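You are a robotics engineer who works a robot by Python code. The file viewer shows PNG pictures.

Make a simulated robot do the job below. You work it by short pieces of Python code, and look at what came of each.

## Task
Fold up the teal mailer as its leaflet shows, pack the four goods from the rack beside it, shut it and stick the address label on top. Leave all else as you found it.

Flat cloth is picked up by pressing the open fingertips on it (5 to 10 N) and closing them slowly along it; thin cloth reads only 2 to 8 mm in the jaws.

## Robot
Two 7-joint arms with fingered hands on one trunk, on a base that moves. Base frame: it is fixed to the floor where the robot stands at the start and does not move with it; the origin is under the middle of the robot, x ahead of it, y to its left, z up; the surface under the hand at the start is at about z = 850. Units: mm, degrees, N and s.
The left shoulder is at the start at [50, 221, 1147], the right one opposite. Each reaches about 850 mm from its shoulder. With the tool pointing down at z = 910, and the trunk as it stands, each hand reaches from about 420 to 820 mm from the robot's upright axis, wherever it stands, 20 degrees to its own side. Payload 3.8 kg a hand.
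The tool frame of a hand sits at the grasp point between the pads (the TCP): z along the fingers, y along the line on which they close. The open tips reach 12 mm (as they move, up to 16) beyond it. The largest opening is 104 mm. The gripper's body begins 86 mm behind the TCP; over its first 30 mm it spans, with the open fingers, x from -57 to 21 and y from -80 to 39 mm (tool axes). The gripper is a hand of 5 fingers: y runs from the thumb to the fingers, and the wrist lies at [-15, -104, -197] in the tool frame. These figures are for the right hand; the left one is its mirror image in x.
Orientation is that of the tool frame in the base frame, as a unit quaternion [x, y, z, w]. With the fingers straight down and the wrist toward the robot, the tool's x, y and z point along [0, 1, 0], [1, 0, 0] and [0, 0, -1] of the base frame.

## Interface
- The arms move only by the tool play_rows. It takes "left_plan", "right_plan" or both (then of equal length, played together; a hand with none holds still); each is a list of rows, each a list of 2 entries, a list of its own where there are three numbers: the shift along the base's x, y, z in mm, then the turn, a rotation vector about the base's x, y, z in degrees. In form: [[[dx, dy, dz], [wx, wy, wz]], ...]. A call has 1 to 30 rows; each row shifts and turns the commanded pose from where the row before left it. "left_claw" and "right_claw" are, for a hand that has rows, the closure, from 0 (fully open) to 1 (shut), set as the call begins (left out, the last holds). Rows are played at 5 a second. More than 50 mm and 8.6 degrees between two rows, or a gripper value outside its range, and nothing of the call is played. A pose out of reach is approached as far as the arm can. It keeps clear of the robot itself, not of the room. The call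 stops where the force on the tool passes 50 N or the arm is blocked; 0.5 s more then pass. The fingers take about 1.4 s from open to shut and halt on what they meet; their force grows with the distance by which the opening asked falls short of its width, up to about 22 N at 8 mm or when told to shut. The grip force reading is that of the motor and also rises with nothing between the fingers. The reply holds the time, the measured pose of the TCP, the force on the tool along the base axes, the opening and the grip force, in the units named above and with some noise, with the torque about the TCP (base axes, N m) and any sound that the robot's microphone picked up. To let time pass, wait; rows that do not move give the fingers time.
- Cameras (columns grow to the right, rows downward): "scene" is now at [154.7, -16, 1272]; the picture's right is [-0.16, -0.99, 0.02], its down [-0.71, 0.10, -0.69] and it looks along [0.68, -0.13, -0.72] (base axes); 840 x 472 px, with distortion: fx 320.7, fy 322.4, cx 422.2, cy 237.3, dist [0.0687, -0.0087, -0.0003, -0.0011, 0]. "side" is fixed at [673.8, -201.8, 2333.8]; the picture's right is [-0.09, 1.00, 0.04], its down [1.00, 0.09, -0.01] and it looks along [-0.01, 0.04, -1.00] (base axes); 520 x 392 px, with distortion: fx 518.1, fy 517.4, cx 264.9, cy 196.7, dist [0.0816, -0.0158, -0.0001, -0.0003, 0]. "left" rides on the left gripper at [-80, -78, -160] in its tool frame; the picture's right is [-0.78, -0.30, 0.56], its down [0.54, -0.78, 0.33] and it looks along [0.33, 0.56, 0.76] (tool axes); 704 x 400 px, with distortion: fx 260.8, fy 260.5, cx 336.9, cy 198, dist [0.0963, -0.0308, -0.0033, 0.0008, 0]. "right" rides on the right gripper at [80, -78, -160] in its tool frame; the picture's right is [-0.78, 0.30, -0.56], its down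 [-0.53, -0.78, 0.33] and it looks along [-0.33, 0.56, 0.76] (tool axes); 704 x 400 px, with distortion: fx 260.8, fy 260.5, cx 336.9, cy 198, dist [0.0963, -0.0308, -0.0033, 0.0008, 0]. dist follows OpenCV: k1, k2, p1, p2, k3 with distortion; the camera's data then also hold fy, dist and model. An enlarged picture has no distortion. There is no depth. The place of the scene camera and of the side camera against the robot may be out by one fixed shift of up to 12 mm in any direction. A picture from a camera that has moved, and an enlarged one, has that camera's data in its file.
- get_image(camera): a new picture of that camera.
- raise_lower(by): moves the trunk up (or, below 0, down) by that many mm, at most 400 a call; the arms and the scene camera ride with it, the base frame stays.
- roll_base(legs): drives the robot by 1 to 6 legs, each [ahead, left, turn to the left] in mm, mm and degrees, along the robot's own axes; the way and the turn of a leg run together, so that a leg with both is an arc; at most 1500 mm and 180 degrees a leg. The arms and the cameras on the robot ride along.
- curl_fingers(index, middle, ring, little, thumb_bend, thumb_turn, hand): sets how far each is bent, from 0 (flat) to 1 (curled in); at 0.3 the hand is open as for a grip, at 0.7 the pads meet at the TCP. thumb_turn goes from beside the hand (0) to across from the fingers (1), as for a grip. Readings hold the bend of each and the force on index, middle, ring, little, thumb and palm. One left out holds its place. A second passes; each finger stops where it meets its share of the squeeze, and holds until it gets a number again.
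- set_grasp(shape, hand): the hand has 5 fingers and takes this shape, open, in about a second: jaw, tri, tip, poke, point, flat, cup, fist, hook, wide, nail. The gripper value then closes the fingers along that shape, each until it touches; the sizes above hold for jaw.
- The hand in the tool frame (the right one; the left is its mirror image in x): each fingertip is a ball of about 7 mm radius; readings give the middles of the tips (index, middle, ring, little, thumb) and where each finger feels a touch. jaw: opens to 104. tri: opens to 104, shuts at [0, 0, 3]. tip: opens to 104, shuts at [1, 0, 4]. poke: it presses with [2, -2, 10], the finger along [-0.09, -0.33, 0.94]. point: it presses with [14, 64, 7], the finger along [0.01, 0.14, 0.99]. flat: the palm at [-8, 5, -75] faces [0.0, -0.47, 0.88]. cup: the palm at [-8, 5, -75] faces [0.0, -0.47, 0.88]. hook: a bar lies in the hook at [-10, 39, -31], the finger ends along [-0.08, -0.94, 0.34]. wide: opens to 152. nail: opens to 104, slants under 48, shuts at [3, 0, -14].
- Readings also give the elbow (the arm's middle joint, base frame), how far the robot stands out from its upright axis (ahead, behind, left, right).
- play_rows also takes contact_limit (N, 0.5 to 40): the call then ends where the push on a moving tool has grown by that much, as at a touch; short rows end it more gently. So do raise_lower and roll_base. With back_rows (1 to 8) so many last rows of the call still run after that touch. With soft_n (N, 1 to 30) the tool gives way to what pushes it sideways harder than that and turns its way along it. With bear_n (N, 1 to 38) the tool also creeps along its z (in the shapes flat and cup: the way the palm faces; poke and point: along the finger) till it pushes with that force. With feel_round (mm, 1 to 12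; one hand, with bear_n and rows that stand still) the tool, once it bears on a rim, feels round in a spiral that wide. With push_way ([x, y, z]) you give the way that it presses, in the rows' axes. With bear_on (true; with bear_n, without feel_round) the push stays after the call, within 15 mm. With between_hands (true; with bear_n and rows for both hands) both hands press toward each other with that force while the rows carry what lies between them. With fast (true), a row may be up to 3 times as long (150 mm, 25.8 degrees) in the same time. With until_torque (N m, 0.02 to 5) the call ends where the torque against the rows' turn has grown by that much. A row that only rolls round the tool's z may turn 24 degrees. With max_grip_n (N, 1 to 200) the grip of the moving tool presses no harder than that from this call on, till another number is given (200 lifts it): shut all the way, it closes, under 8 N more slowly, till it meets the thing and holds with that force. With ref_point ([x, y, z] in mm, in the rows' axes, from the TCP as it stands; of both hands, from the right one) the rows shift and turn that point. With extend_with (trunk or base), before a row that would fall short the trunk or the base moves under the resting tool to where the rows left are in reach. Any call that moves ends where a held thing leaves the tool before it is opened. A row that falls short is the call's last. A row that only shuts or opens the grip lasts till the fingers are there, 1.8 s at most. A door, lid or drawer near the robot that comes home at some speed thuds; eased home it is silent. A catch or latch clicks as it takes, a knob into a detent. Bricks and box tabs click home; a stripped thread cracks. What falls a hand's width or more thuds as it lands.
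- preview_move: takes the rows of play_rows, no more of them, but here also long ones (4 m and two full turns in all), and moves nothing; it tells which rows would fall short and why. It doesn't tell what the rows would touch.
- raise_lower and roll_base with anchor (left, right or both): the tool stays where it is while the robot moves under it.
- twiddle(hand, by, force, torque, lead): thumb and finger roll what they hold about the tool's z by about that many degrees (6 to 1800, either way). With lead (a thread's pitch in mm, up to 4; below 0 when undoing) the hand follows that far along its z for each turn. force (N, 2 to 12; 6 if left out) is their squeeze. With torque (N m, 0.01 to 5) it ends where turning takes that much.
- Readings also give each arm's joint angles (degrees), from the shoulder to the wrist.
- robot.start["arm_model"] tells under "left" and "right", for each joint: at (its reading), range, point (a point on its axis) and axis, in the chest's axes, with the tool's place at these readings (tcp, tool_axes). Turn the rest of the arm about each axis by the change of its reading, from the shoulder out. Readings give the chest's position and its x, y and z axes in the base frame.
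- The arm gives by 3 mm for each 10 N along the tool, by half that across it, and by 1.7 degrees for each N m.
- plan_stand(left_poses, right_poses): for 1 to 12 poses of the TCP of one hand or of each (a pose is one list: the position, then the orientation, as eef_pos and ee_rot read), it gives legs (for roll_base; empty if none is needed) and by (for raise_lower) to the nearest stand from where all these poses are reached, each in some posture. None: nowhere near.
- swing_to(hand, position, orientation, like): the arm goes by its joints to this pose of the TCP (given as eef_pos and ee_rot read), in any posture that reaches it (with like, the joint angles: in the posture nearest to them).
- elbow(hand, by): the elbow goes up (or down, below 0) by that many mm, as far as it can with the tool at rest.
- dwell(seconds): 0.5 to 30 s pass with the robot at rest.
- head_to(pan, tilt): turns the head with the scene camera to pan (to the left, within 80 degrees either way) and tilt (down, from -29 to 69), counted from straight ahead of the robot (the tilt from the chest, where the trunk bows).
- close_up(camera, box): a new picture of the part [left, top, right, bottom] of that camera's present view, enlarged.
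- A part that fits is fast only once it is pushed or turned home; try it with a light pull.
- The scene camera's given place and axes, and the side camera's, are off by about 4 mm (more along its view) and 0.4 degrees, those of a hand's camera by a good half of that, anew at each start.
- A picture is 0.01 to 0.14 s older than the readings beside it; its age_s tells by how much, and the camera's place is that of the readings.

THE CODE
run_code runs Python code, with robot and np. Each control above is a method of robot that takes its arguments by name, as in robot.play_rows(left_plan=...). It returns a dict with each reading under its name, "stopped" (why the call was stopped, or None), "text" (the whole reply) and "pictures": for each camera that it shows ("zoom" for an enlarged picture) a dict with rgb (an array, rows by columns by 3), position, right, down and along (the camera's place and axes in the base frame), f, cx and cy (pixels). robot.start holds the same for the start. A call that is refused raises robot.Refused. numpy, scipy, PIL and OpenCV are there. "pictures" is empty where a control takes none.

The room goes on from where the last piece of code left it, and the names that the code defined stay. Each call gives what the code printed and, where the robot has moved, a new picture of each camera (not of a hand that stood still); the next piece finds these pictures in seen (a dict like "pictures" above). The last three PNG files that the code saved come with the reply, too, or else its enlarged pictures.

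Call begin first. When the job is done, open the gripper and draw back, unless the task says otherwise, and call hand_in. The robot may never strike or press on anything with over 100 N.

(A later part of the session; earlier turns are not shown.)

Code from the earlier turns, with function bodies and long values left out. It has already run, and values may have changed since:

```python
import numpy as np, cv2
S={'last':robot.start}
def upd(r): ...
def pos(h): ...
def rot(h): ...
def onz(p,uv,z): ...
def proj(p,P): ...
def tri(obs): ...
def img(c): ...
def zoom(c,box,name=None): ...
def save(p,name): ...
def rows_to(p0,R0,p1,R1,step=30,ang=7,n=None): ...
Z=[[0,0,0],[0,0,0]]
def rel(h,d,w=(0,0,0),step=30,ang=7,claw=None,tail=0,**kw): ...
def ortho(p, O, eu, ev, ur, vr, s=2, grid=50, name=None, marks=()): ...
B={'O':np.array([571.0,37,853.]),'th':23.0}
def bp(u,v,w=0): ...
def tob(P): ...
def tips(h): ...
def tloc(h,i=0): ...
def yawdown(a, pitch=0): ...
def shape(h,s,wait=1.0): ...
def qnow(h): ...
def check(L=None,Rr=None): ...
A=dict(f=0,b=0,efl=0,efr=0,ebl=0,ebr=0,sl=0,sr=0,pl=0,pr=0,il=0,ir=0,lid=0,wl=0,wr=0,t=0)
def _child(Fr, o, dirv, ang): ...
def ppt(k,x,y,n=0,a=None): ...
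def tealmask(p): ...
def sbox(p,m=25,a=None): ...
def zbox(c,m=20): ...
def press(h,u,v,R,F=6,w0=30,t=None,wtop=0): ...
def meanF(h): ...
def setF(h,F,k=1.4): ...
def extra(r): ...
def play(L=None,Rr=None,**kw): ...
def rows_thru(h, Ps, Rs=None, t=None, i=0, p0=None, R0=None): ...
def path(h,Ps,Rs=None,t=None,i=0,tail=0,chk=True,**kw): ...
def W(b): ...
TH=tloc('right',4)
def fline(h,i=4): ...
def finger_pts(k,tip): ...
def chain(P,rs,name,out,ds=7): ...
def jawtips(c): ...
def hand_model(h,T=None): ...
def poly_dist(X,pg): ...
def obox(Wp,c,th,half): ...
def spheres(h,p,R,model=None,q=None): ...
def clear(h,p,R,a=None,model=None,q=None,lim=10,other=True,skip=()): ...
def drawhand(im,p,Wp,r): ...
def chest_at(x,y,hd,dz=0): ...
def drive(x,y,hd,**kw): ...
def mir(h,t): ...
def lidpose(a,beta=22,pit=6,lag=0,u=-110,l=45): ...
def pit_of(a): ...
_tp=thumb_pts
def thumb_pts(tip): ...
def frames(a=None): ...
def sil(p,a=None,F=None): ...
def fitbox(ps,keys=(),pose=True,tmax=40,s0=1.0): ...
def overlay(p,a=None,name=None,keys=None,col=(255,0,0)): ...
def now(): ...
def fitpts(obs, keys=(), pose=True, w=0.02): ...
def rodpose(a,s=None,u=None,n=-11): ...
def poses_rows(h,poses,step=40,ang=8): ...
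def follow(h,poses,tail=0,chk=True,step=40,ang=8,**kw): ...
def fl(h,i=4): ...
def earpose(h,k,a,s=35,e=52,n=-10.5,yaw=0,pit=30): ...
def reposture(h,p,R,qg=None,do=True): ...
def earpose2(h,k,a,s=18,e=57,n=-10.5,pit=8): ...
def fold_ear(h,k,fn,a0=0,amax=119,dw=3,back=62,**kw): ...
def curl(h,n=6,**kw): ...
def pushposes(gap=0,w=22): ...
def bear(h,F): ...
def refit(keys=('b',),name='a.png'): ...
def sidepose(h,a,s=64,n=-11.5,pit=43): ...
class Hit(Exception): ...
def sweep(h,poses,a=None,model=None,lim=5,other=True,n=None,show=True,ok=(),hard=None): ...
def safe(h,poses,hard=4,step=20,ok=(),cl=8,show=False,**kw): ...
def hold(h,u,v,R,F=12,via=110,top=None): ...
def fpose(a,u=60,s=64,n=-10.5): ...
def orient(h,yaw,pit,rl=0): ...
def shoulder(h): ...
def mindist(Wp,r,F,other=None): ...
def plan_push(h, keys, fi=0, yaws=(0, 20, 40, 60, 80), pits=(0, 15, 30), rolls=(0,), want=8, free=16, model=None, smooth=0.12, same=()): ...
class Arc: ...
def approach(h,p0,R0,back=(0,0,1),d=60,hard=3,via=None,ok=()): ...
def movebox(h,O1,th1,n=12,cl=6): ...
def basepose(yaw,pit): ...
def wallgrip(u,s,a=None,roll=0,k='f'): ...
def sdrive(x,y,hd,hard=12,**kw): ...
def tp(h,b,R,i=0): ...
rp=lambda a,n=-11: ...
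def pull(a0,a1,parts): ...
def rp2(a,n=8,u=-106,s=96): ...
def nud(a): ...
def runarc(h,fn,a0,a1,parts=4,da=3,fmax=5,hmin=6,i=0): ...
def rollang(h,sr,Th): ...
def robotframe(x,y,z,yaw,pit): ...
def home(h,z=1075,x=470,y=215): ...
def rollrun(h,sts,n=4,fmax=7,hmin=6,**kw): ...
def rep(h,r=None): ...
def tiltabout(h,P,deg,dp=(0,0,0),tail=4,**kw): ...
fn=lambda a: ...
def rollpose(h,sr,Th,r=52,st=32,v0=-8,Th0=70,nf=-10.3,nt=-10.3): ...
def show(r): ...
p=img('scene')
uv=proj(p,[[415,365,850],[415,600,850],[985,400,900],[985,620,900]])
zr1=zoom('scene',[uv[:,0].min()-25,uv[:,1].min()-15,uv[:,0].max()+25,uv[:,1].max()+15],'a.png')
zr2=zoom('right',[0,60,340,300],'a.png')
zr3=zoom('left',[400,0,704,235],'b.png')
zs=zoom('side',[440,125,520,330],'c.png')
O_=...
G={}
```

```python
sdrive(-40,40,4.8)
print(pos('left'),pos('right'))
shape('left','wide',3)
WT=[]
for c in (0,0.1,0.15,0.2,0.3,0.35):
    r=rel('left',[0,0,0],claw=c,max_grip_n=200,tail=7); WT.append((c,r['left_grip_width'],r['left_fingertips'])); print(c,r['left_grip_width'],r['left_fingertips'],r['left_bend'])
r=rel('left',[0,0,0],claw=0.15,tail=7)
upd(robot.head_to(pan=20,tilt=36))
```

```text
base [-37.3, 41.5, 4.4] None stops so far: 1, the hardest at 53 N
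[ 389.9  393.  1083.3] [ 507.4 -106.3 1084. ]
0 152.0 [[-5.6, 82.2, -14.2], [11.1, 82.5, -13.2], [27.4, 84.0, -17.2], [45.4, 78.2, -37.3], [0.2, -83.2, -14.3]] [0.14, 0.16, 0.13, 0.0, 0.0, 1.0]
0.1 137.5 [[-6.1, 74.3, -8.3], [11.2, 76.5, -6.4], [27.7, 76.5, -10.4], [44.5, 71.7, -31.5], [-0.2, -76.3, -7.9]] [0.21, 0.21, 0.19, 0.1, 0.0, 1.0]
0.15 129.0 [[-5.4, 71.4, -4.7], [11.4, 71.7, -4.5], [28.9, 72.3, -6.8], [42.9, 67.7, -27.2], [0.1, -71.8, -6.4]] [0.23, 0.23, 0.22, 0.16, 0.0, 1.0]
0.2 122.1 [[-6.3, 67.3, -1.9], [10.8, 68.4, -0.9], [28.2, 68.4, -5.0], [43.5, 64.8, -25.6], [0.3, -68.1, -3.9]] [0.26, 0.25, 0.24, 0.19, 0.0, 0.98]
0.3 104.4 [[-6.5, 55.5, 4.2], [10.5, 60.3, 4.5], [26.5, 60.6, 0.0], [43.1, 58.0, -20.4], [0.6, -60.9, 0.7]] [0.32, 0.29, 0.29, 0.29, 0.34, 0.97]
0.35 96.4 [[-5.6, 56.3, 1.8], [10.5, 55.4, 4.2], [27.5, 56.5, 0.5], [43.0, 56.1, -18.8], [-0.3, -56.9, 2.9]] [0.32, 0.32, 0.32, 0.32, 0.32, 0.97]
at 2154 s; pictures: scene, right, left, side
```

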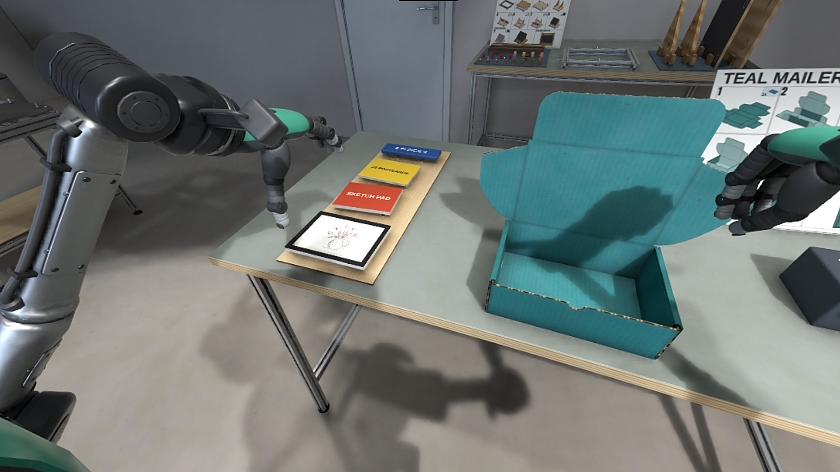

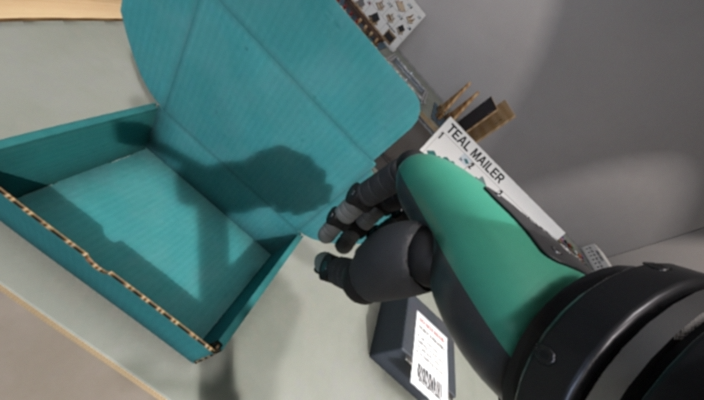

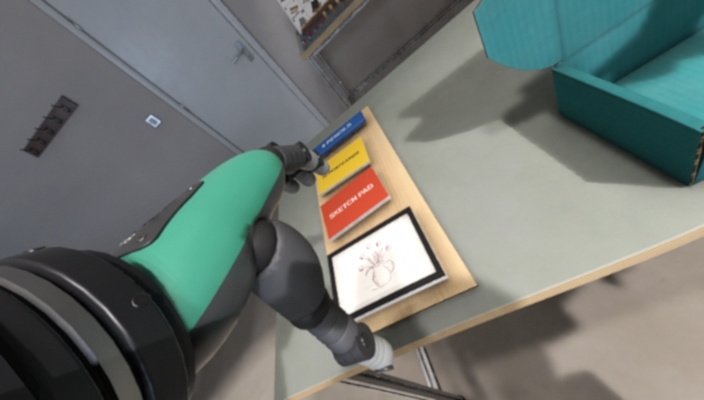

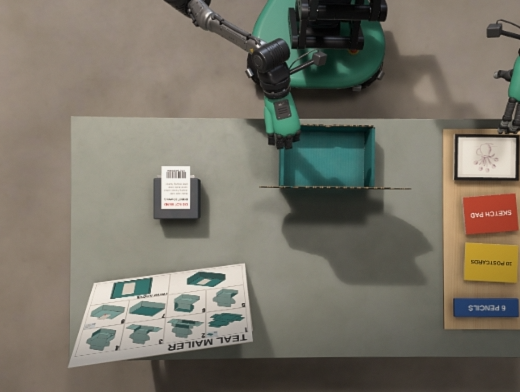

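```python
c=np.array(img('scene')['position'])
R=basepose(-70,0); p=np.array([470,290,1120.])
safe('left',[(p,R)],hard=15,step=25,cl=0,show=True)
upd(robot.head_to(pan=28,tilt=20))
ps=img('scene'); uv=proj(ps,p+R.apply([[0,-100,20],[0,100,20],[0,-100,-110],[0,100,-110]]))
z=zoom('scene',[uv[:,0].min(),uv[:,1].min(),uv[:,0].max(),uv[:,1].max()])
R=rot('left'); im=ortho(z,pos('left'),R.apply([0,1,0]),R.apply([0,0,-1]),(-100,100),(-20,110),s=4,grid=10,name='a.png')
print(S['last']['left_fingertips'])
```

```text
leg 0 ikerr 0.0 q [67, 32, -18, 84, 80, -110, -38] []
[[-6.3, 71.3, -4.5], [10.3, 70.6, -4.3], [26.8, 71.7, -8.0], [43.8, 68.6, -28.0], [0.7, -72.0, -6.4]]
at 2158 s; pictures: scene, left, side, a.png
```

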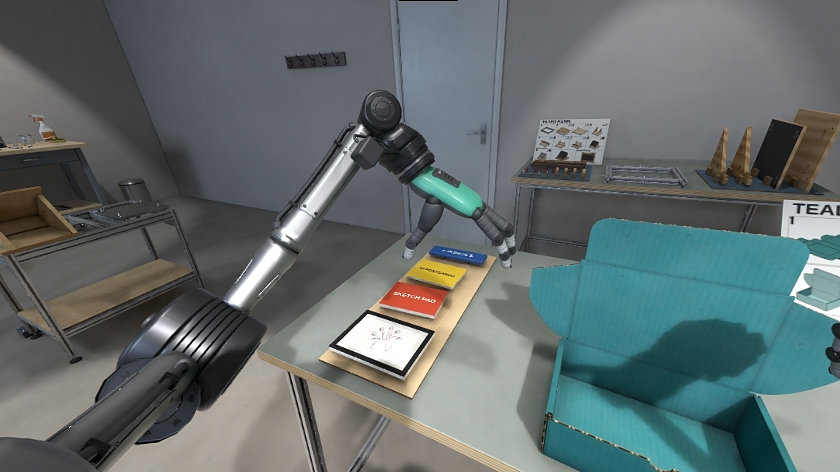

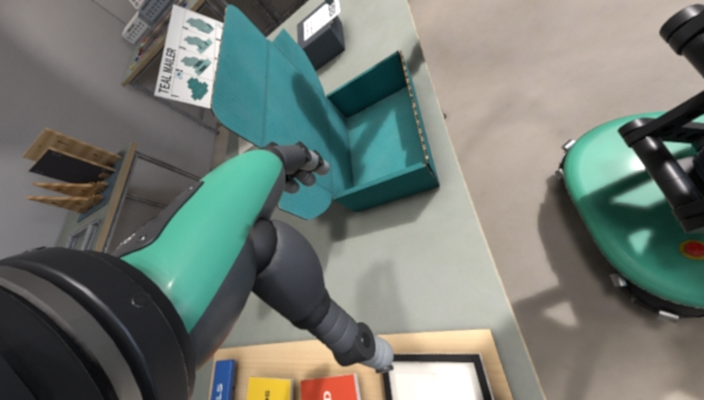

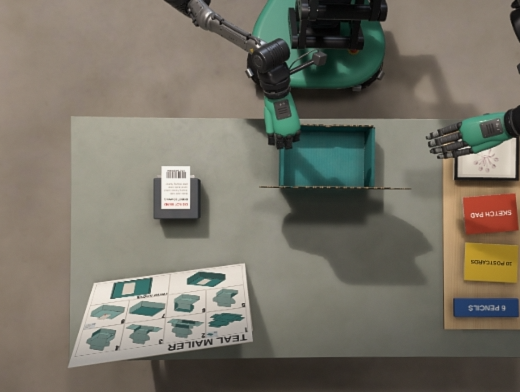

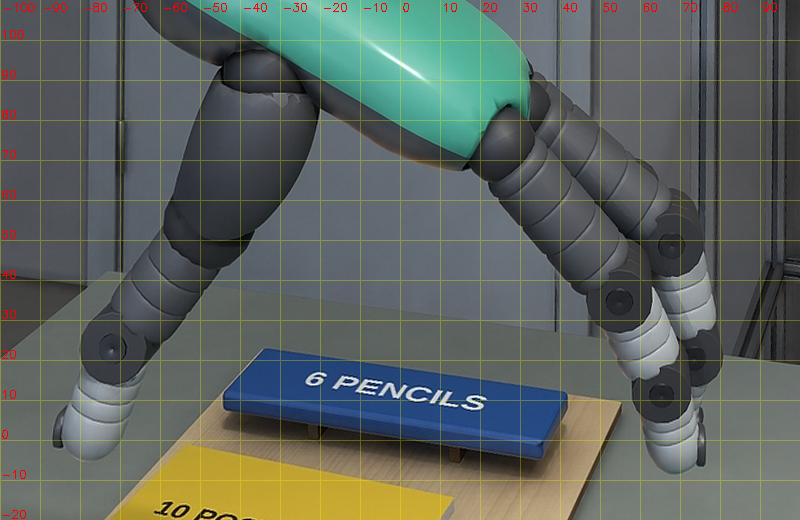

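```python
src='''
def thumb_pts(tip):
    tip=np.array(tip,float)
    if tip[0]>90: return [np.array([15,-36,-101.]),np.array([50,-39,-95.])+(tip-[107,-46,-89])*.4,np.array([84,-43,-92.])+(tip-[107,-46,-89])*.75,tip]
    if tip[1]<-63: return [np.array([2,-26,-82.]),np.array([0,-43,-53.])+(tip-[0,-72,-6])*.35,tip+[0,5.5,-21],tip]
    return _tp(tip)
'''
open('lib30.py','w').write(src); exec(src)
r=rel('left',[0,0,0],claw=0.24,tail=5)
safe('right',[(bp(330,-100,230),yawdown(5,14))],hard=8,step=25,cl=0)
upd(robot.head_to(pan=0,tilt=40))
R=yawdown(0,0)
safe('left',[(bp(-200,-60,240),yawdown(-30,5)),(bp(-10,-30,170),R)],hard=12,step=25,cl=0,show=True)
z,z2=refit(('b',),name=None)
safe('left',[(bp(-10,0,110),R),(bp(-10,0,14),R)],hard=1,step=12,cl=3,show=True)
h='left'
for c in (0.2,0.17,0.145,0.12,0.095):
    r=rel('left',[0,0,0],claw=c,tail=6); show(r)
    if max(r['left_finger forces'])>2.5: break
z,z2=refit(('b',))
```

```text
leg 0 ikerr 0.0 q [58, 39, -29, 115, 58, -92, 18] []
 leg 1 ikerr 0.0 q [68, 5, -54, 91, 24, -102, 56] []
fit [531.5  19.1 853. ] 4.3 {'b': 89.3} 22061 1s
 leg 0 ikerr 0.0 q [69, 8, -63, 84, 27, -90, 60] []
 leg 1 ikerr 0.0 q [62, 8, -68, 79, 21, -80, 63] []
mid [-22.6  67.6  17.1] th [-11.  -68.1  17.6] [0.1, 0.0, 0.0, 0.0, 0.0, 0.0] [-0.1  0.2 -0.2] 123.2 0.0 hold 0.11
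mid [-22.4  70.8  18.5] th [-11.6 -69.6  19.1] [0.1, 0.0, 0.0, 0.0, 0.3, 0.0] [-0.   0.3  0.1] 125.0 0.0 hold 0.11
mid [-23.3  70.   19.7] th [-10.4 -67.3  19.6] [0.0, 0.1, 0.0, 0.0, 0.0, 0.0] [-0.1  0.  -0.4] 128.5 0.1 hold 0.05
mid [-22.4  69.7  19.9] th [-11.6 -71.8  19.8] [0.0, 6.3, 0.1, 0.0, 6.4, 0.0] [ 0.1  0.  -0. ] 135.1 0.0 hold -0.16
fit [527.5  19.  853. ] 4.2 {'b': 89.5} 14380 0s
at 2182 s; pictures: scene, right, left, side, a.png
```

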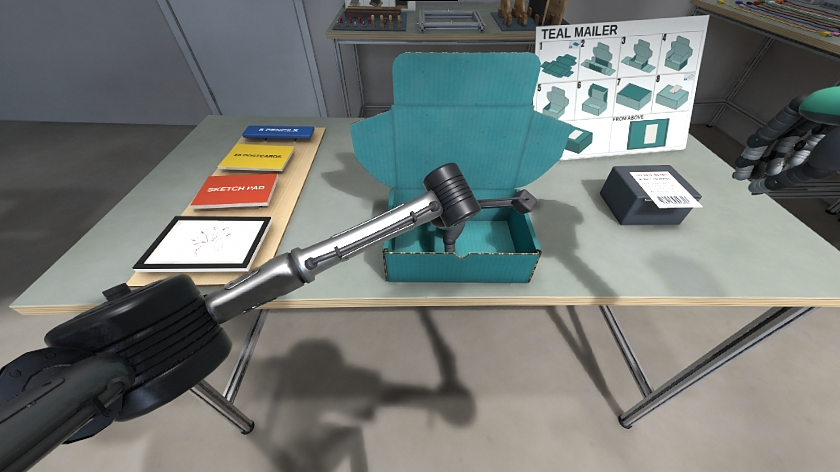

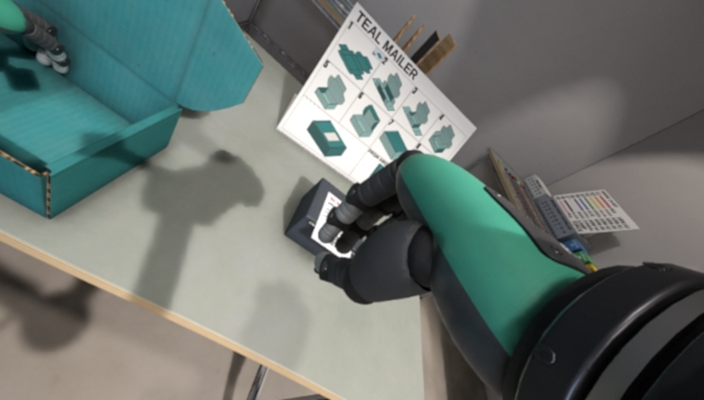

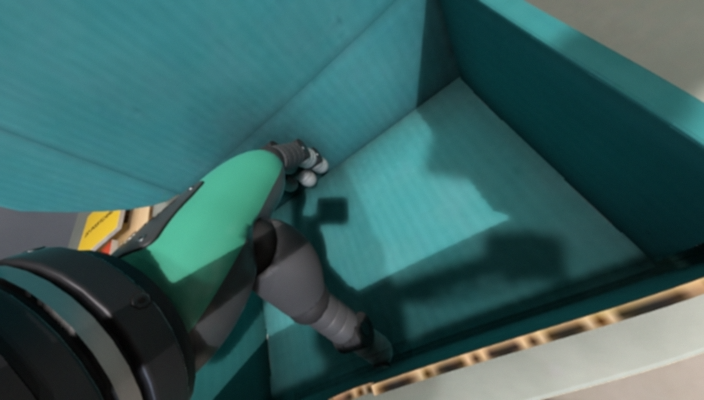

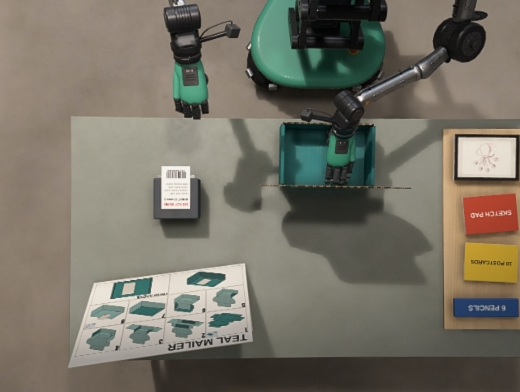

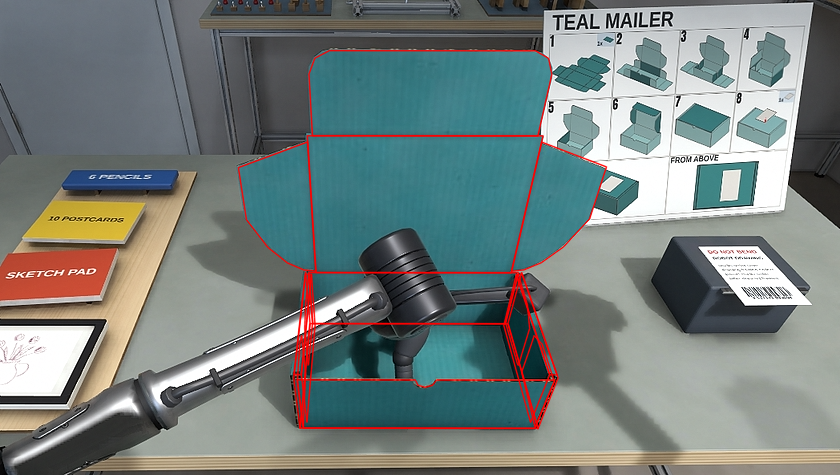

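```python
B['O'][0]=pos('left')[0]+0.3; print(B, tob(pos('left')))
r=rel('left',[0,0,0],claw=0.24,tail=6)
safe('left',[(pos('left')+[0,0,100],rot('left')),(bp(-10,-25,160),rot('left'))],hard=0,step=12,cl=3)
g=G['frame']; Rg=basepose(g['th'],0)
pg=np.array([g['c'][0],g['c'][1]-3,875.5])-Rg.apply([0,0,-5.5])
safe('left',[(bp(-200,-45,180),Rg),(pg+[0,0,110],Rg)],hard=12,step=25,cl=0,show=True)
r=rel('left',[0,0,0],claw=0.0,tail=6)
safe('left',[(pg+[0,0,30],Rg)],hard=-30,step=12,cl=3)
upd(robot.head_to(pan=35,tilt=42))
src='''
def gcorners(g,dz=0):
    t=np.radians(g['th']); ev=np.array([np.cos(t),np.sin(t),0]); eu=np.array([np.sin(t),-np.cos(t),0])
    return np.array([g['c']+a*g['L']/2*eu+b*g['Wd']/2*ev+[0,0,dz] for a,b in ((-1,-1),(1,-1),(1,1),(-1,1))])
def zaround(c,P,m=20):
    p=img(c); uv=proj(p,P); H,Wd=p['rgb'].shape[:2]
    return zoom(c,[max(0,uv[:,0].min()-m),max(0,uv[:,1].min()-m),min(Wd,uv[:,0].max()+m),min(H,uv[:,1].max()+m)])
def drawpoly(z,P,name,im=None,col=(255,0,0)):
    im=np.ascontiguousarray(z['rgb']).copy() if im is None else im
    cv2.polylines(im,[(proj(z,P)*16).astype(np.int32)],True,col,1,cv2.LINE_AA,4)
    if name: save(im,name)
    return im
'''
open('lib31.py','w').write(src); exec(src)
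g['c'][2]=880.5
z=zaround('scene',np.vstack([gcorners(g),gcorners(g,60)])); drawpoly(z,gcorners(g),'a.png')
z=zoom('left',[150,80,620,400]); drawpoly(z,gcorners(g),'b.png')
print(tips('left').round(1))
```

```text
{'O': array([529.8       ,  19.03885879, 853.        ]), 'th': np.float64(4.203126905888601)} [-11.35257297   0.53349472  15.3       ]
 leg 0 ikerr 0.0 q [63, 39, -46, 114, 42, -98, 51] []
 leg 1 ikerr 0.0 q [47, 66, -33, 97, 61, -68, 21] []
[[571.3 469.8 914.5]
 [571.3 487.3 913.4]
 [571.3 503.8 917. ]
 [563.2 520.5 937.2]
 [406.9 462.9 914.8]]
at 2201 s; pictures: scene, left, side, a.png, b.png
```

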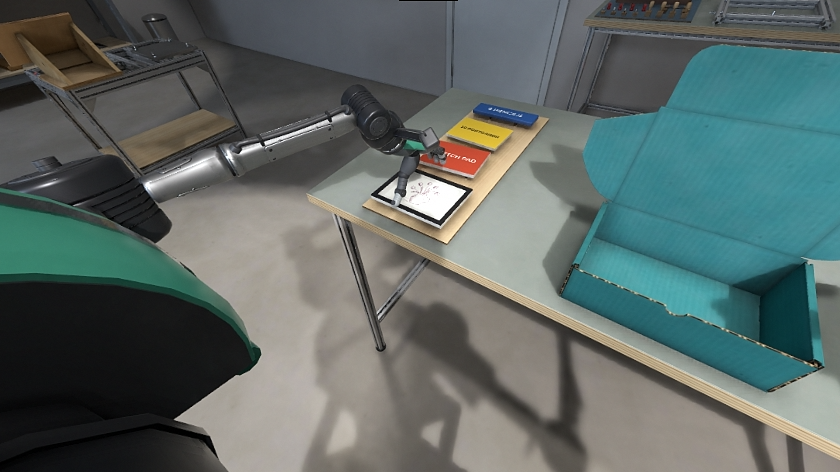

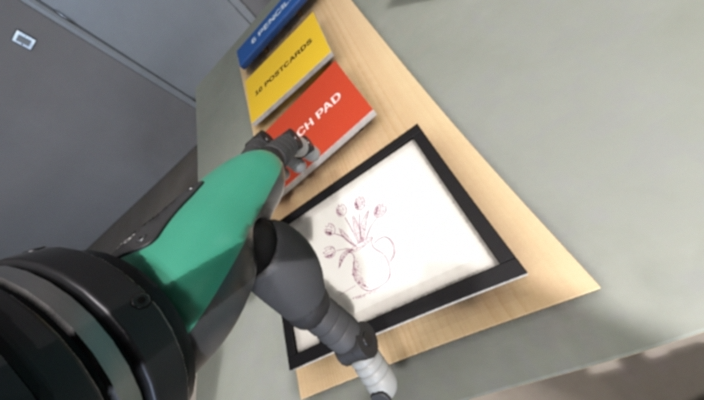

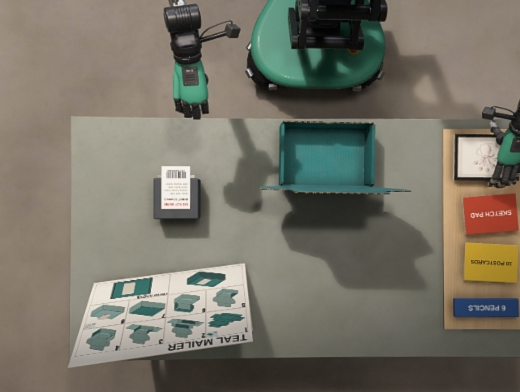

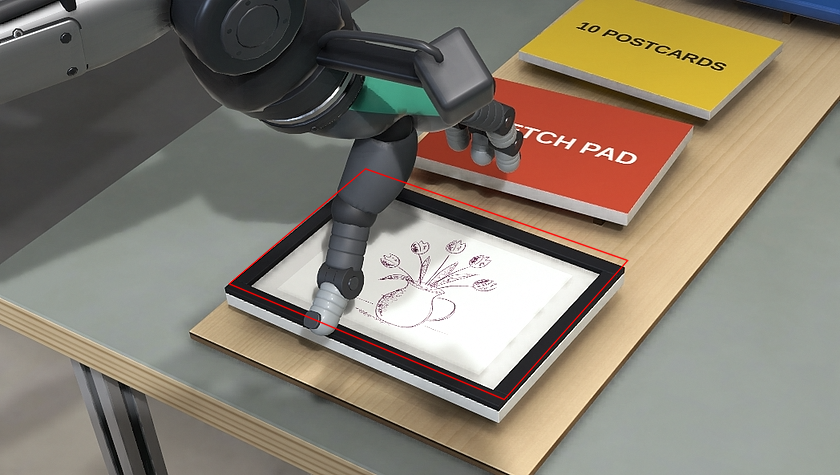

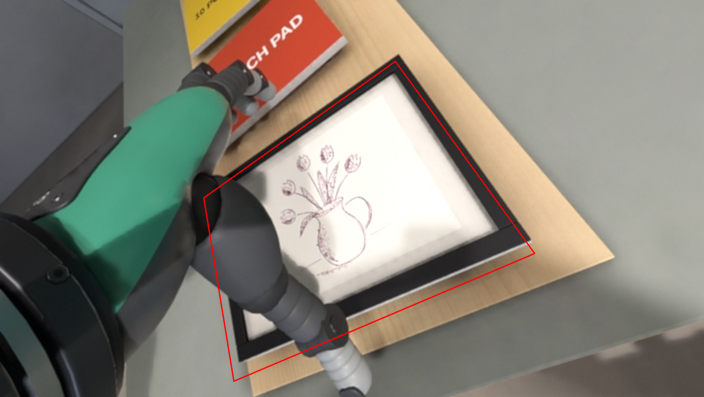

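```python
r=rel('left',[2,0,0],claw=0.32,tail=7)
print(r['left_fingertips'])
r=rel('left',[0,0,-26],step=1.5,contact_limit=1.5)
print(r['left_touch'] if 'left_touch' in r else extra(r)); print(tips('left').round(1),r['left_finger forces'],r['left_wrist_force'])
r=rel('left',[0,0,0],tail=3); print(tips('left').round(1),r['left_finger forces'],meanF('left'),extra(r))
rel('left',[0,0,16],step=8)
```

```text
[[-6.3, 56.5, 4.5], [10.7, 58.6, 3.9], [27.5, 59.2, -0.3], [43.5, 56.6, -19.3], [0.2, -58.8, 1.7]]
stopped: stopped in row 8 (left hand): the force on the tool changed by as much as was asked; the comman
[None, [6.4, 60.8, 12.2], None, None, None]
[[548.2 468.7 887.4]
 [548.9 485.8 888. ]
 [548.  502.6 892.3]
 [544.  518.3 911.3]
 [432.8 465.2 890.2]] [0.1, 0.4, 0.0, 0.0, 0.0, 0.1] [0.8, 0.5, 0.3]
[[548.3 468.7 887.2]
 [548.9 485.8 887.9]
 [548.1 502.6 892.1]
 [544.2 518.3 911.2]
 [432.9 465.2 890.4]] [0.0, 0.3, 0.1, 0.0, 0.0, 0.1] [ 0.15 -0.08  0.21] left_mean force: [0.15, -0.08, 0.21] / right_mean force: [0.2, -0.08, -0.04] / stops so far: 1, the hardest at 53 N
at 2207 s; pictures: scene, left, side
```

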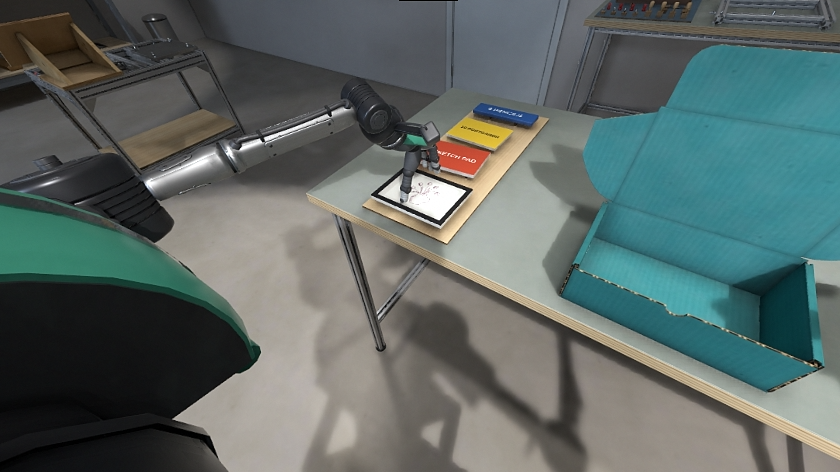

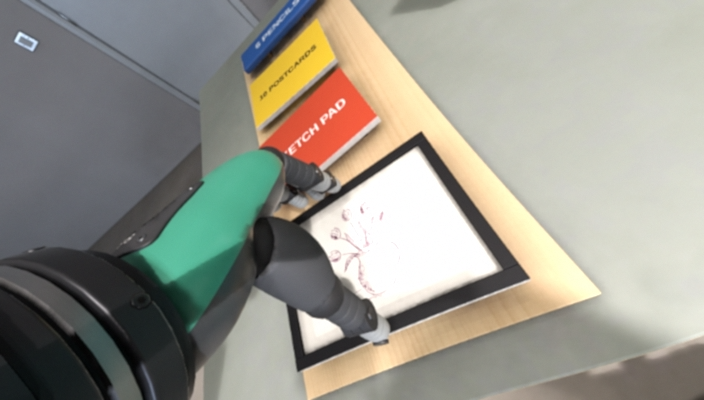

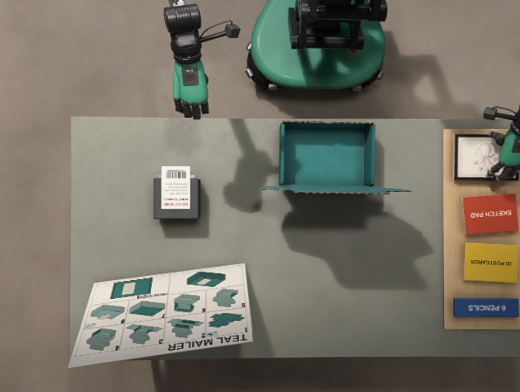

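```python
r=rel('left',[0,0,0],claw=0.03,tail=7)
pg=np.array([g['c'][0]+1.5,g['c'][1]-3,869.5])
r=follow('left',[(pg,Rg)],step=4,contact_limit=2,tail=2); print(r['stopped'],tips('left').round(1))
r=rel('left',[0,0,0],claw=0.12,max_grip_n=12,tail=4); print(r['left_finger forces'],r['left_grip_width'])
r=rel('left',[0,0,0],claw=0.4,max_grip_n=12,tail=8)
print(tips('left').round(1),r['left_finger forces'],r['left_grip_width'],r['left_gripper_force'],meanF('left'),r['left_touch'])
z=zaround('scene',np.vstack([gcorners(g),gcorners(g,60)])); save(z,'a.png')
```

```text
None [[570.9 470.7 884.5]
 [571.1 487.1 882.4]
 [569.2 504.7 886.7]
 [562.7 521.1 907.3]
 [409.  462.7 885.2]]
[0.1, 0.0, 0.0, 0.1, 0.2, 0.0] 133.2
[[561.6 469.8 877.6]
 [560.5 486.7 875.4]
 [558.5 503.3 878.4]
 [549.9 518.1 895. ]
 [419.1 463.6 876.2]] [7.8, 3.5, 1.8, 0.0, 12.5, 0.1] 126.9 11.7 [ 0.5  -0.12  2.17] [[-5.5, 65.4, -7.4], [11.2, 65.1, -3.1], [27.1, 65.4, -7.3], None, [0.1, -64.2, -8.7]]
at 2216 s; pictures: scene, left, side, a.png
```

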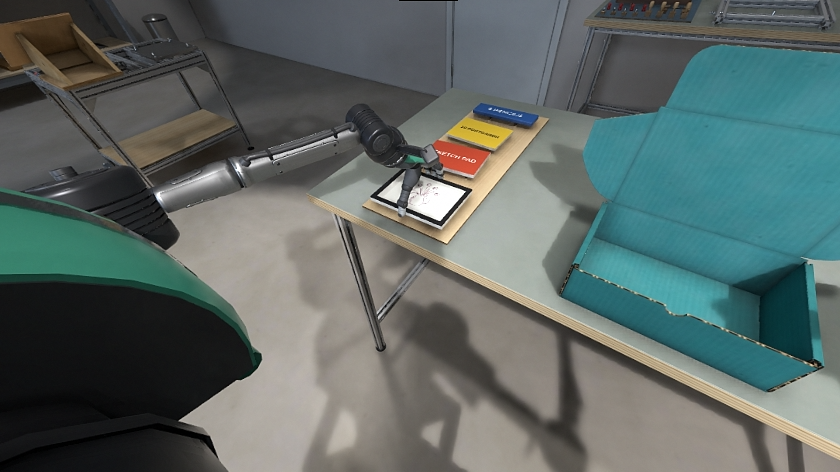

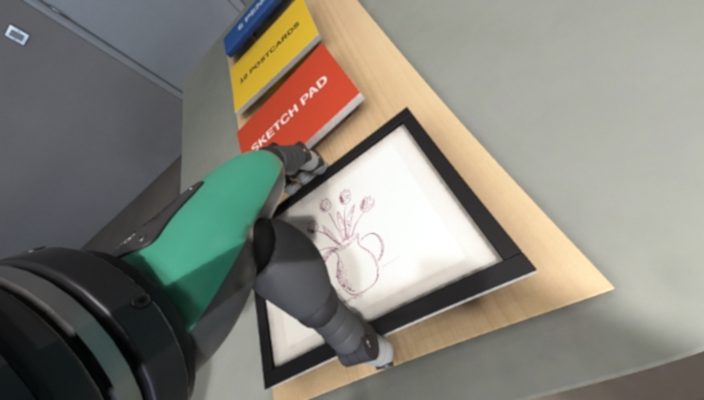

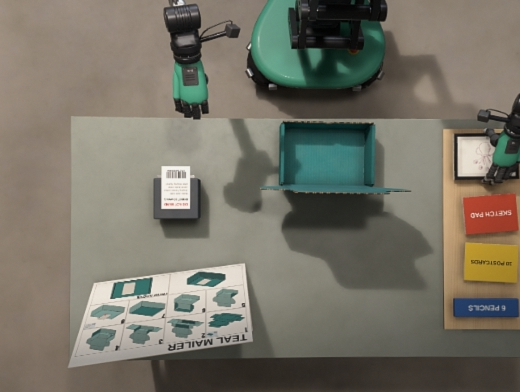

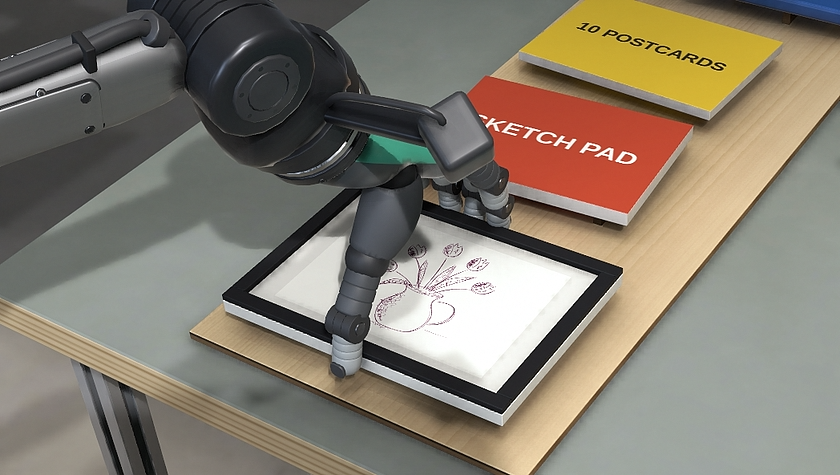

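```python
r=rel('left',[0,0,15],step=3,tail=4)
print(r['left_finger forces'],r['left_grip_width'],r['left_gripper_force'],meanF('left'),r['left_touch'],r['left_wrist_torque'] if 'left_wrist_torque' in r else '')
r=upd(robot.dwell(seconds=2)); print(r['left_finger forces'],r['left_grip_width'],meanF('left'),r['left_touch'])
z=zaround('scene',np.vstack([gcorners(g),gcorners(g,60)])); drawpoly(z,gcorners(g,13),'a.png')
z,z2=refit(('b','lid'),name='b.png')
```

```text
stopped: stopped in row 9 (left hand): the held thing left the tool; the commanded pose is now the measu
[1.9, 0.5, 0.0, 0.1, 0.1, 0.0] 96.8 5.2 [0.42 0.22 0.43] [[-5.9, 51.7, 8.3], [11.0, 52.0, 7.7], None, None, None] 
[2.5, 0.3, 0.0, 0.1, 0.9, 0.0] 95.4 [ 1.64 -0.22  2.9 ] [[-6.0, 46.4, 8.3], None, None, None, [-0.3, -50.0, 11.0]]
fit [522.6  18.4 853. ] 4.4 {'b': 87.5, 'lid': -3.1} 5813 0s
at 2220 s; pictures: scene, left, side, a.png, b.png
```

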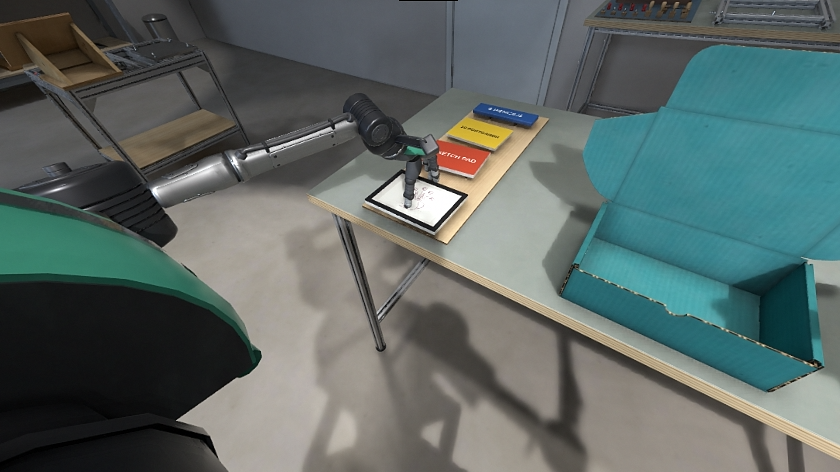

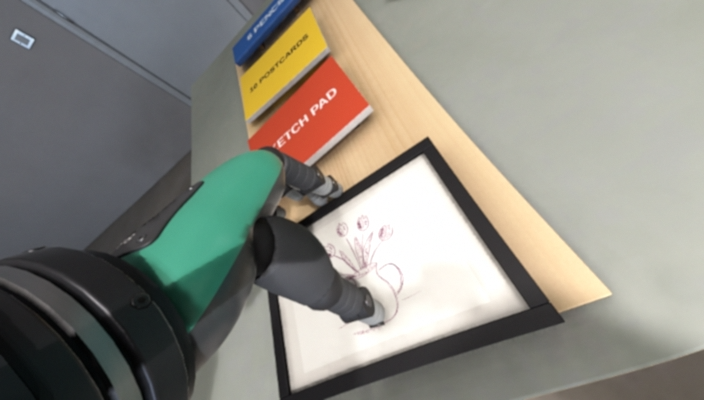

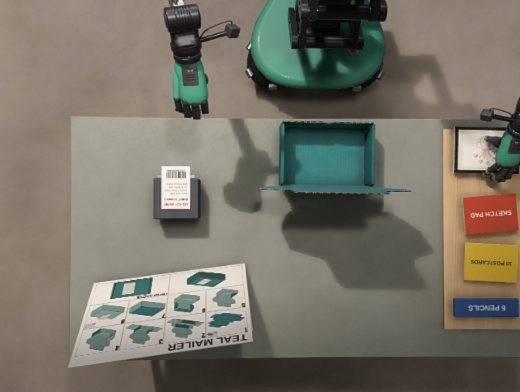

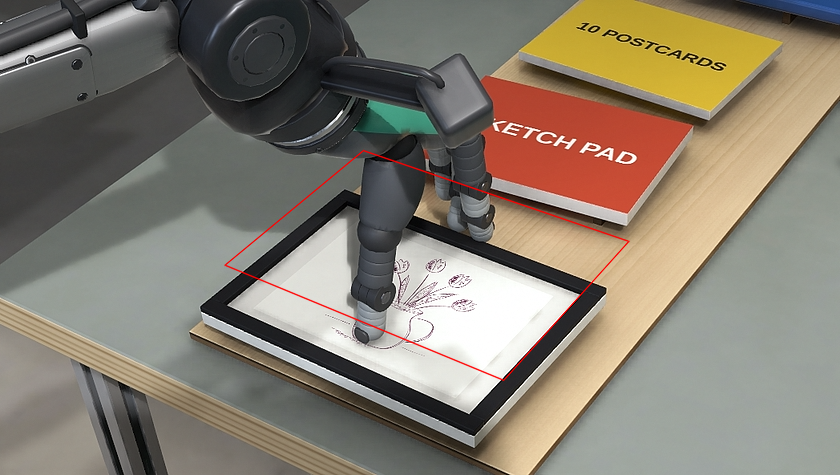

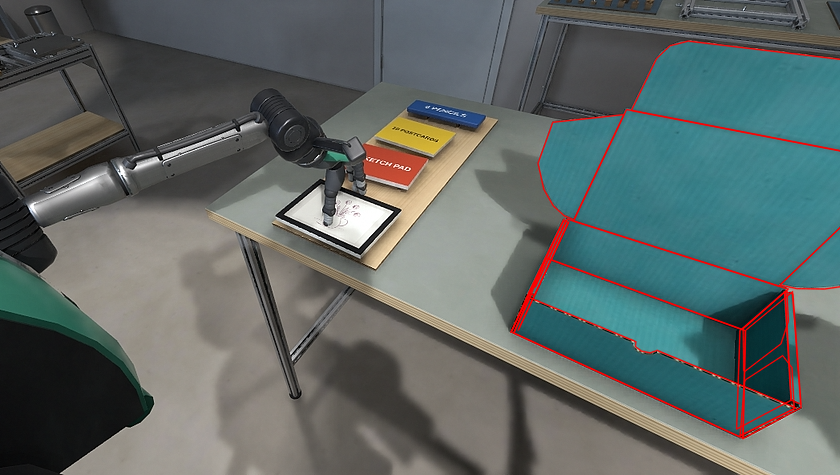

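```python
B['O'][0]=528; A['b']=87.5; A['lid']=-3
r=rel('left',[0,0,25],step=5); r=rel('left',[0,0,130],step=25)
shape('left','jaw',0); shape('right','jaw',1)
play([Z]*8,[Z]*8,left_claw=0.23,right_claw=0.23,max_grip_n=200)
for hh in ('left','right'): curl(hh,index=1,middle=1,ring=1,little=1)
safe('left',[(np.array([440,330,1090.]),basepose(-10,10))],hard=12,step=25,cl=0,show=True)
safe('right',[(np.array([440,-190,1090.]),basepose(15,10))],hard=12,step=25,cl=0,show=True)
sdrive(-40,435,4.8)
upd(robot.head_to(pan=0,tilt=45))
g['c'][0]-=20
za=zaround('scene',gcorners(g),30); drawpoly(za,gcorners(g),'a.png')
zb=zoom('side',[440,115,520,195]); drawpoly(zb,gcorners(g),'b.png')
```

```text
stopped: stopped in row 3 (left hand): the held thing left the tool; the commanded pose is now the measu
left bend [1.0, 1.0, 1.0, 1.0, 0.33, 1.0] tips [[-4.7, -5.1, -59.1], [9.5, -7.8, -57.0], [23.8, -8.6, -63.1], [36.2, -10.7, -66.8], [0.3, -49.7, 3.2]]
right bend [1.0, 1.0, 1.0, 1.0, 0.34, 1.0] tips [[6.1, -4.7, -58.1], [-9.3, -6.8, -57.8], [-23.7, -9.9, -62.1], [-35.3, -9.7, -66.8], [0.3, -48.2, 3.1]]
 leg 0 ikerr 0.0 q [53, 71, -30, 123, 67, -72, 30] []
 leg 0 ikerr 0.0 q [30, 74, -6, 131, 66, -75, 33] []
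base [-44.4, 442.5, 5.4] None stops so far: 1, the hardest at 53 N
at 2256 s; pictures: scene, right, left, side, a.png, b.png
```

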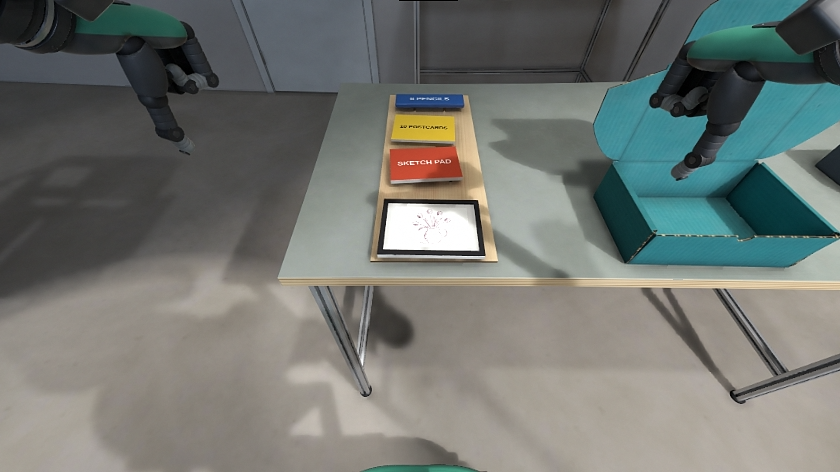

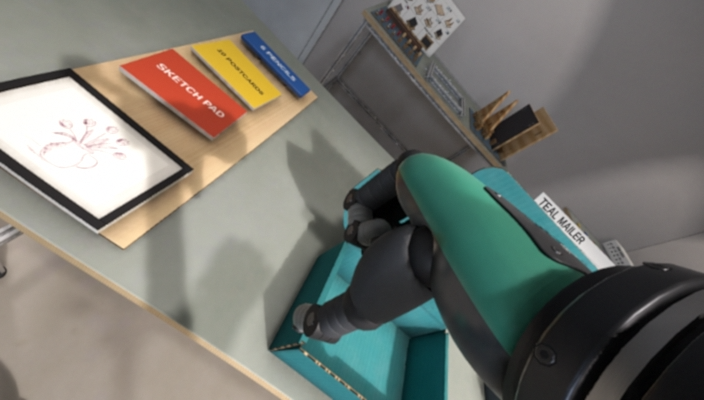

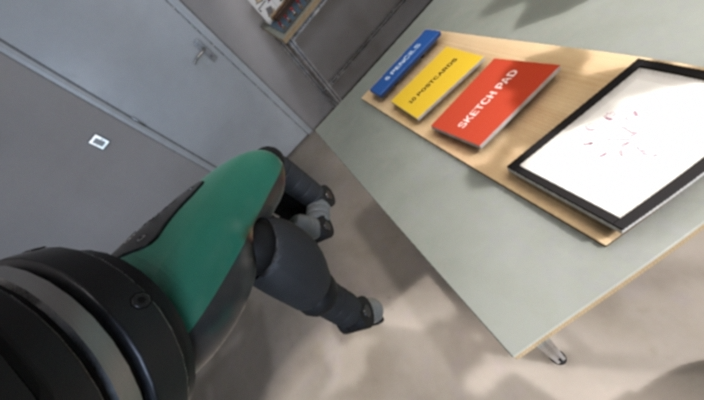

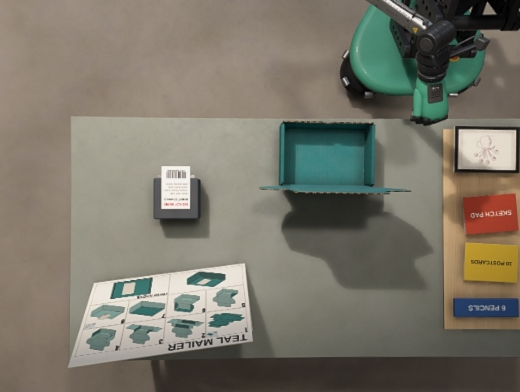

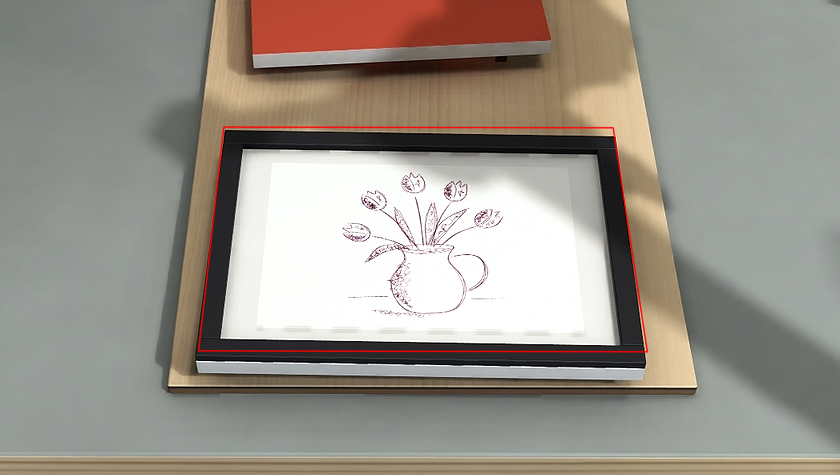

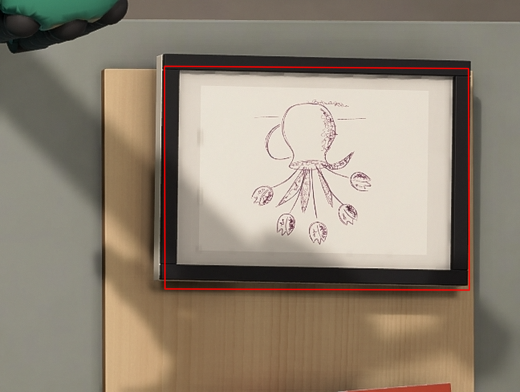

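```python
def rectfit(P):
    P=np.array(P); c=P.mean(0); eu=(P[1]-P[0]+P[2]-P[3])/2; ev=(P[3]-P[0]+P[2]-P[1])/2
    return c.round(1),round(np.linalg.norm(eu),1),round(np.linalg.norm(ev),1),round(np.degrees(np.arctan2(eu[0],-eu[1])),1),round(np.degrees(np.arctan2(ev[1],ev[0])),1)
print(rectfit(onz(za,[(196,352),(646,357),(613,137),(225,129)],880)))
print(rectfit(onz(zb,[(471,61),(163,54),(160,280),(468,286)],880)))
zc=zoom('right',[0,50,220,250]); zd=zoom('left',[490,40,704,250]); save(zc,'a.png'); save(zd,'b.png')
print(qnow('left').round(),qnow('right').round(),S['last']['left_elbow'],S['last']['right_elbow'])
```

```text
(array([467.7, 473.7, 880. ]), np.float64(179.2), np.float64(126.7), np.float64(3.8), np.float64(4.5))
(array([465.6, 473.1, 880. ]), np.float64(182.0), np.float64(130.8), np.float64(4.1), np.float64(4.0))
[ 54.  71. -30. 122.  67. -73.  29.] [ 33.  79.  -9. 131.  69. -71.  35.] [49.4, 944.1, 1136.6] [91.3, -50.8, 1152.4]
at 2256 s; pictures: a.png, b.png
```

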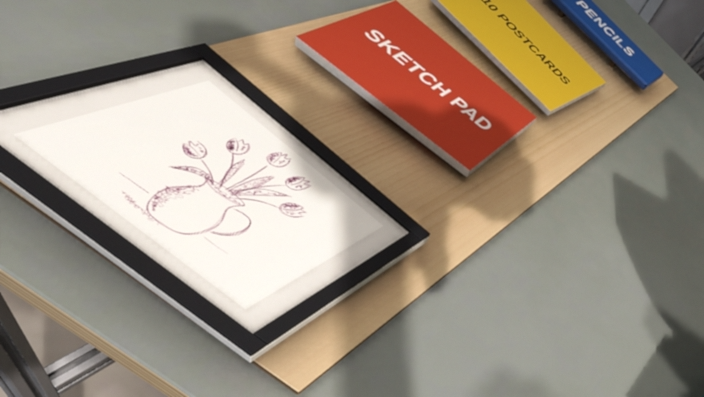

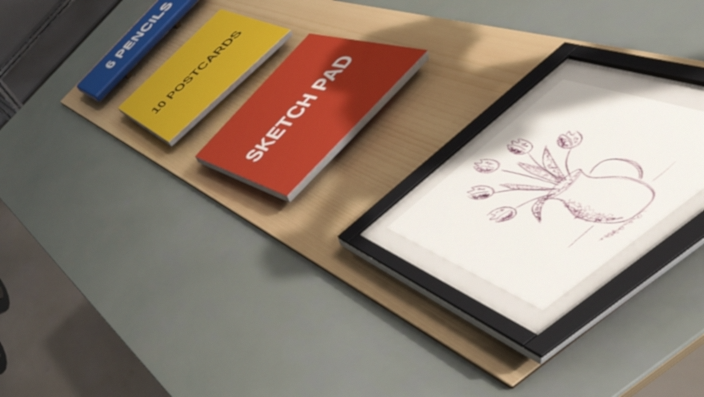

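```python
src='''
def thumbpose(h,c,th,d,pit=4,t=None):
    sg=1 if h=='right' else -1; a=np.radians(th); eu=np.array([np.sin(a),-np.cos(a),0])
    R=basepose(th+sg*90,pit); t=TH[h] if t is None else t
    return np.array(c,float)+sg*d*eu-R.apply(t),R
def both(PL,PR,step=20,ang=6,tail=0,chk=True,**kw):
    L=[];Rr=[]; pl,Rl=pos('left'),rot('left'); pr,Rr_=pos('right'),rot('right')
    for (p1,R1),(p2,R2) in zip(PL,PR):
        n=max(len(rows_to(pl,Rl,p1,R1,step,ang)),len(rows_to(pr,Rr_,p2,R2,step,ang)))
        L+=rows_to(pl,Rl,p1,R1,n=n); Rr+=rows_to(pr,Rr_,p2,R2,n=n); pl,Rl,pr,Rr_=np.array(p1,float),R1,np.array(p2,float),R2
    L+=[Z]*tail; Rr+=[Z]*tail
    if chk: check(L,Rr)
    return play(L,Rr,**kw)
'''
open('lib32.py','w').write(src); exec(src)
g['c'][:2]=[468.5,473.5]; g['th']=4.0
TH={hh:tloc(hh,4) for hh in ('left','right')}
for hh in ('left','right'): upd(robot.elbow(hand=hh,by=-70))
cg=np.array([468.5,473.5,873.5])
pl,Rl=thumbpose('left',cg+[0,0,110],4,130); pr,Rr_=thumbpose('right',cg+[0,0,110],4,130)
safe('left',[(pl+[0,60,40],basepose(-50,8)),(pl,Rl)],hard=12,step=25,cl=0,show=True)
safe('right',[(pr+[0,-60,40],basepose(55,8)),(pr,Rr_)],hard=12,step=25,cl=0,show=True)
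r=both([thumbpose('left',cg+[0,0,25],4,104)],[thumbpose('right',cg+[0,0,25],4,104)],step=12,contact_limit=3,tail=2)
print(clear('left',pos('left'),rot('left'),q=qnow('left'),lim=40))
za=zaround('scene',np.vstack([gcorners(g),gcorners(g,70)]),30); drawpoly(za,gcorners(g),'a.png')
```

```text
leg 0 ikerr 0.0 q [49, 38, -25, 106, 71, -82, -14] []
 leg 1 ikerr 0.0 q [59, 25, -35, 86, 82, -92, -48] []
 leg 0 ikerr 0.0 q [45, 45, -22, 111, 72, -79, -10] []
 leg 1 ikerr 0.0 q [57, 30, -33, 88, 85, -92, -49] []
[(11.8, 'thumb', 'rack'), (32.2, 'index', 'rack'), (32.4, 'middle', 'rack'), (36.9, 'middle', 'OTHER'), (37.3, 'ring', 'rack')]
at 2268 s; pictures: scene, right, left, side, a.png
```

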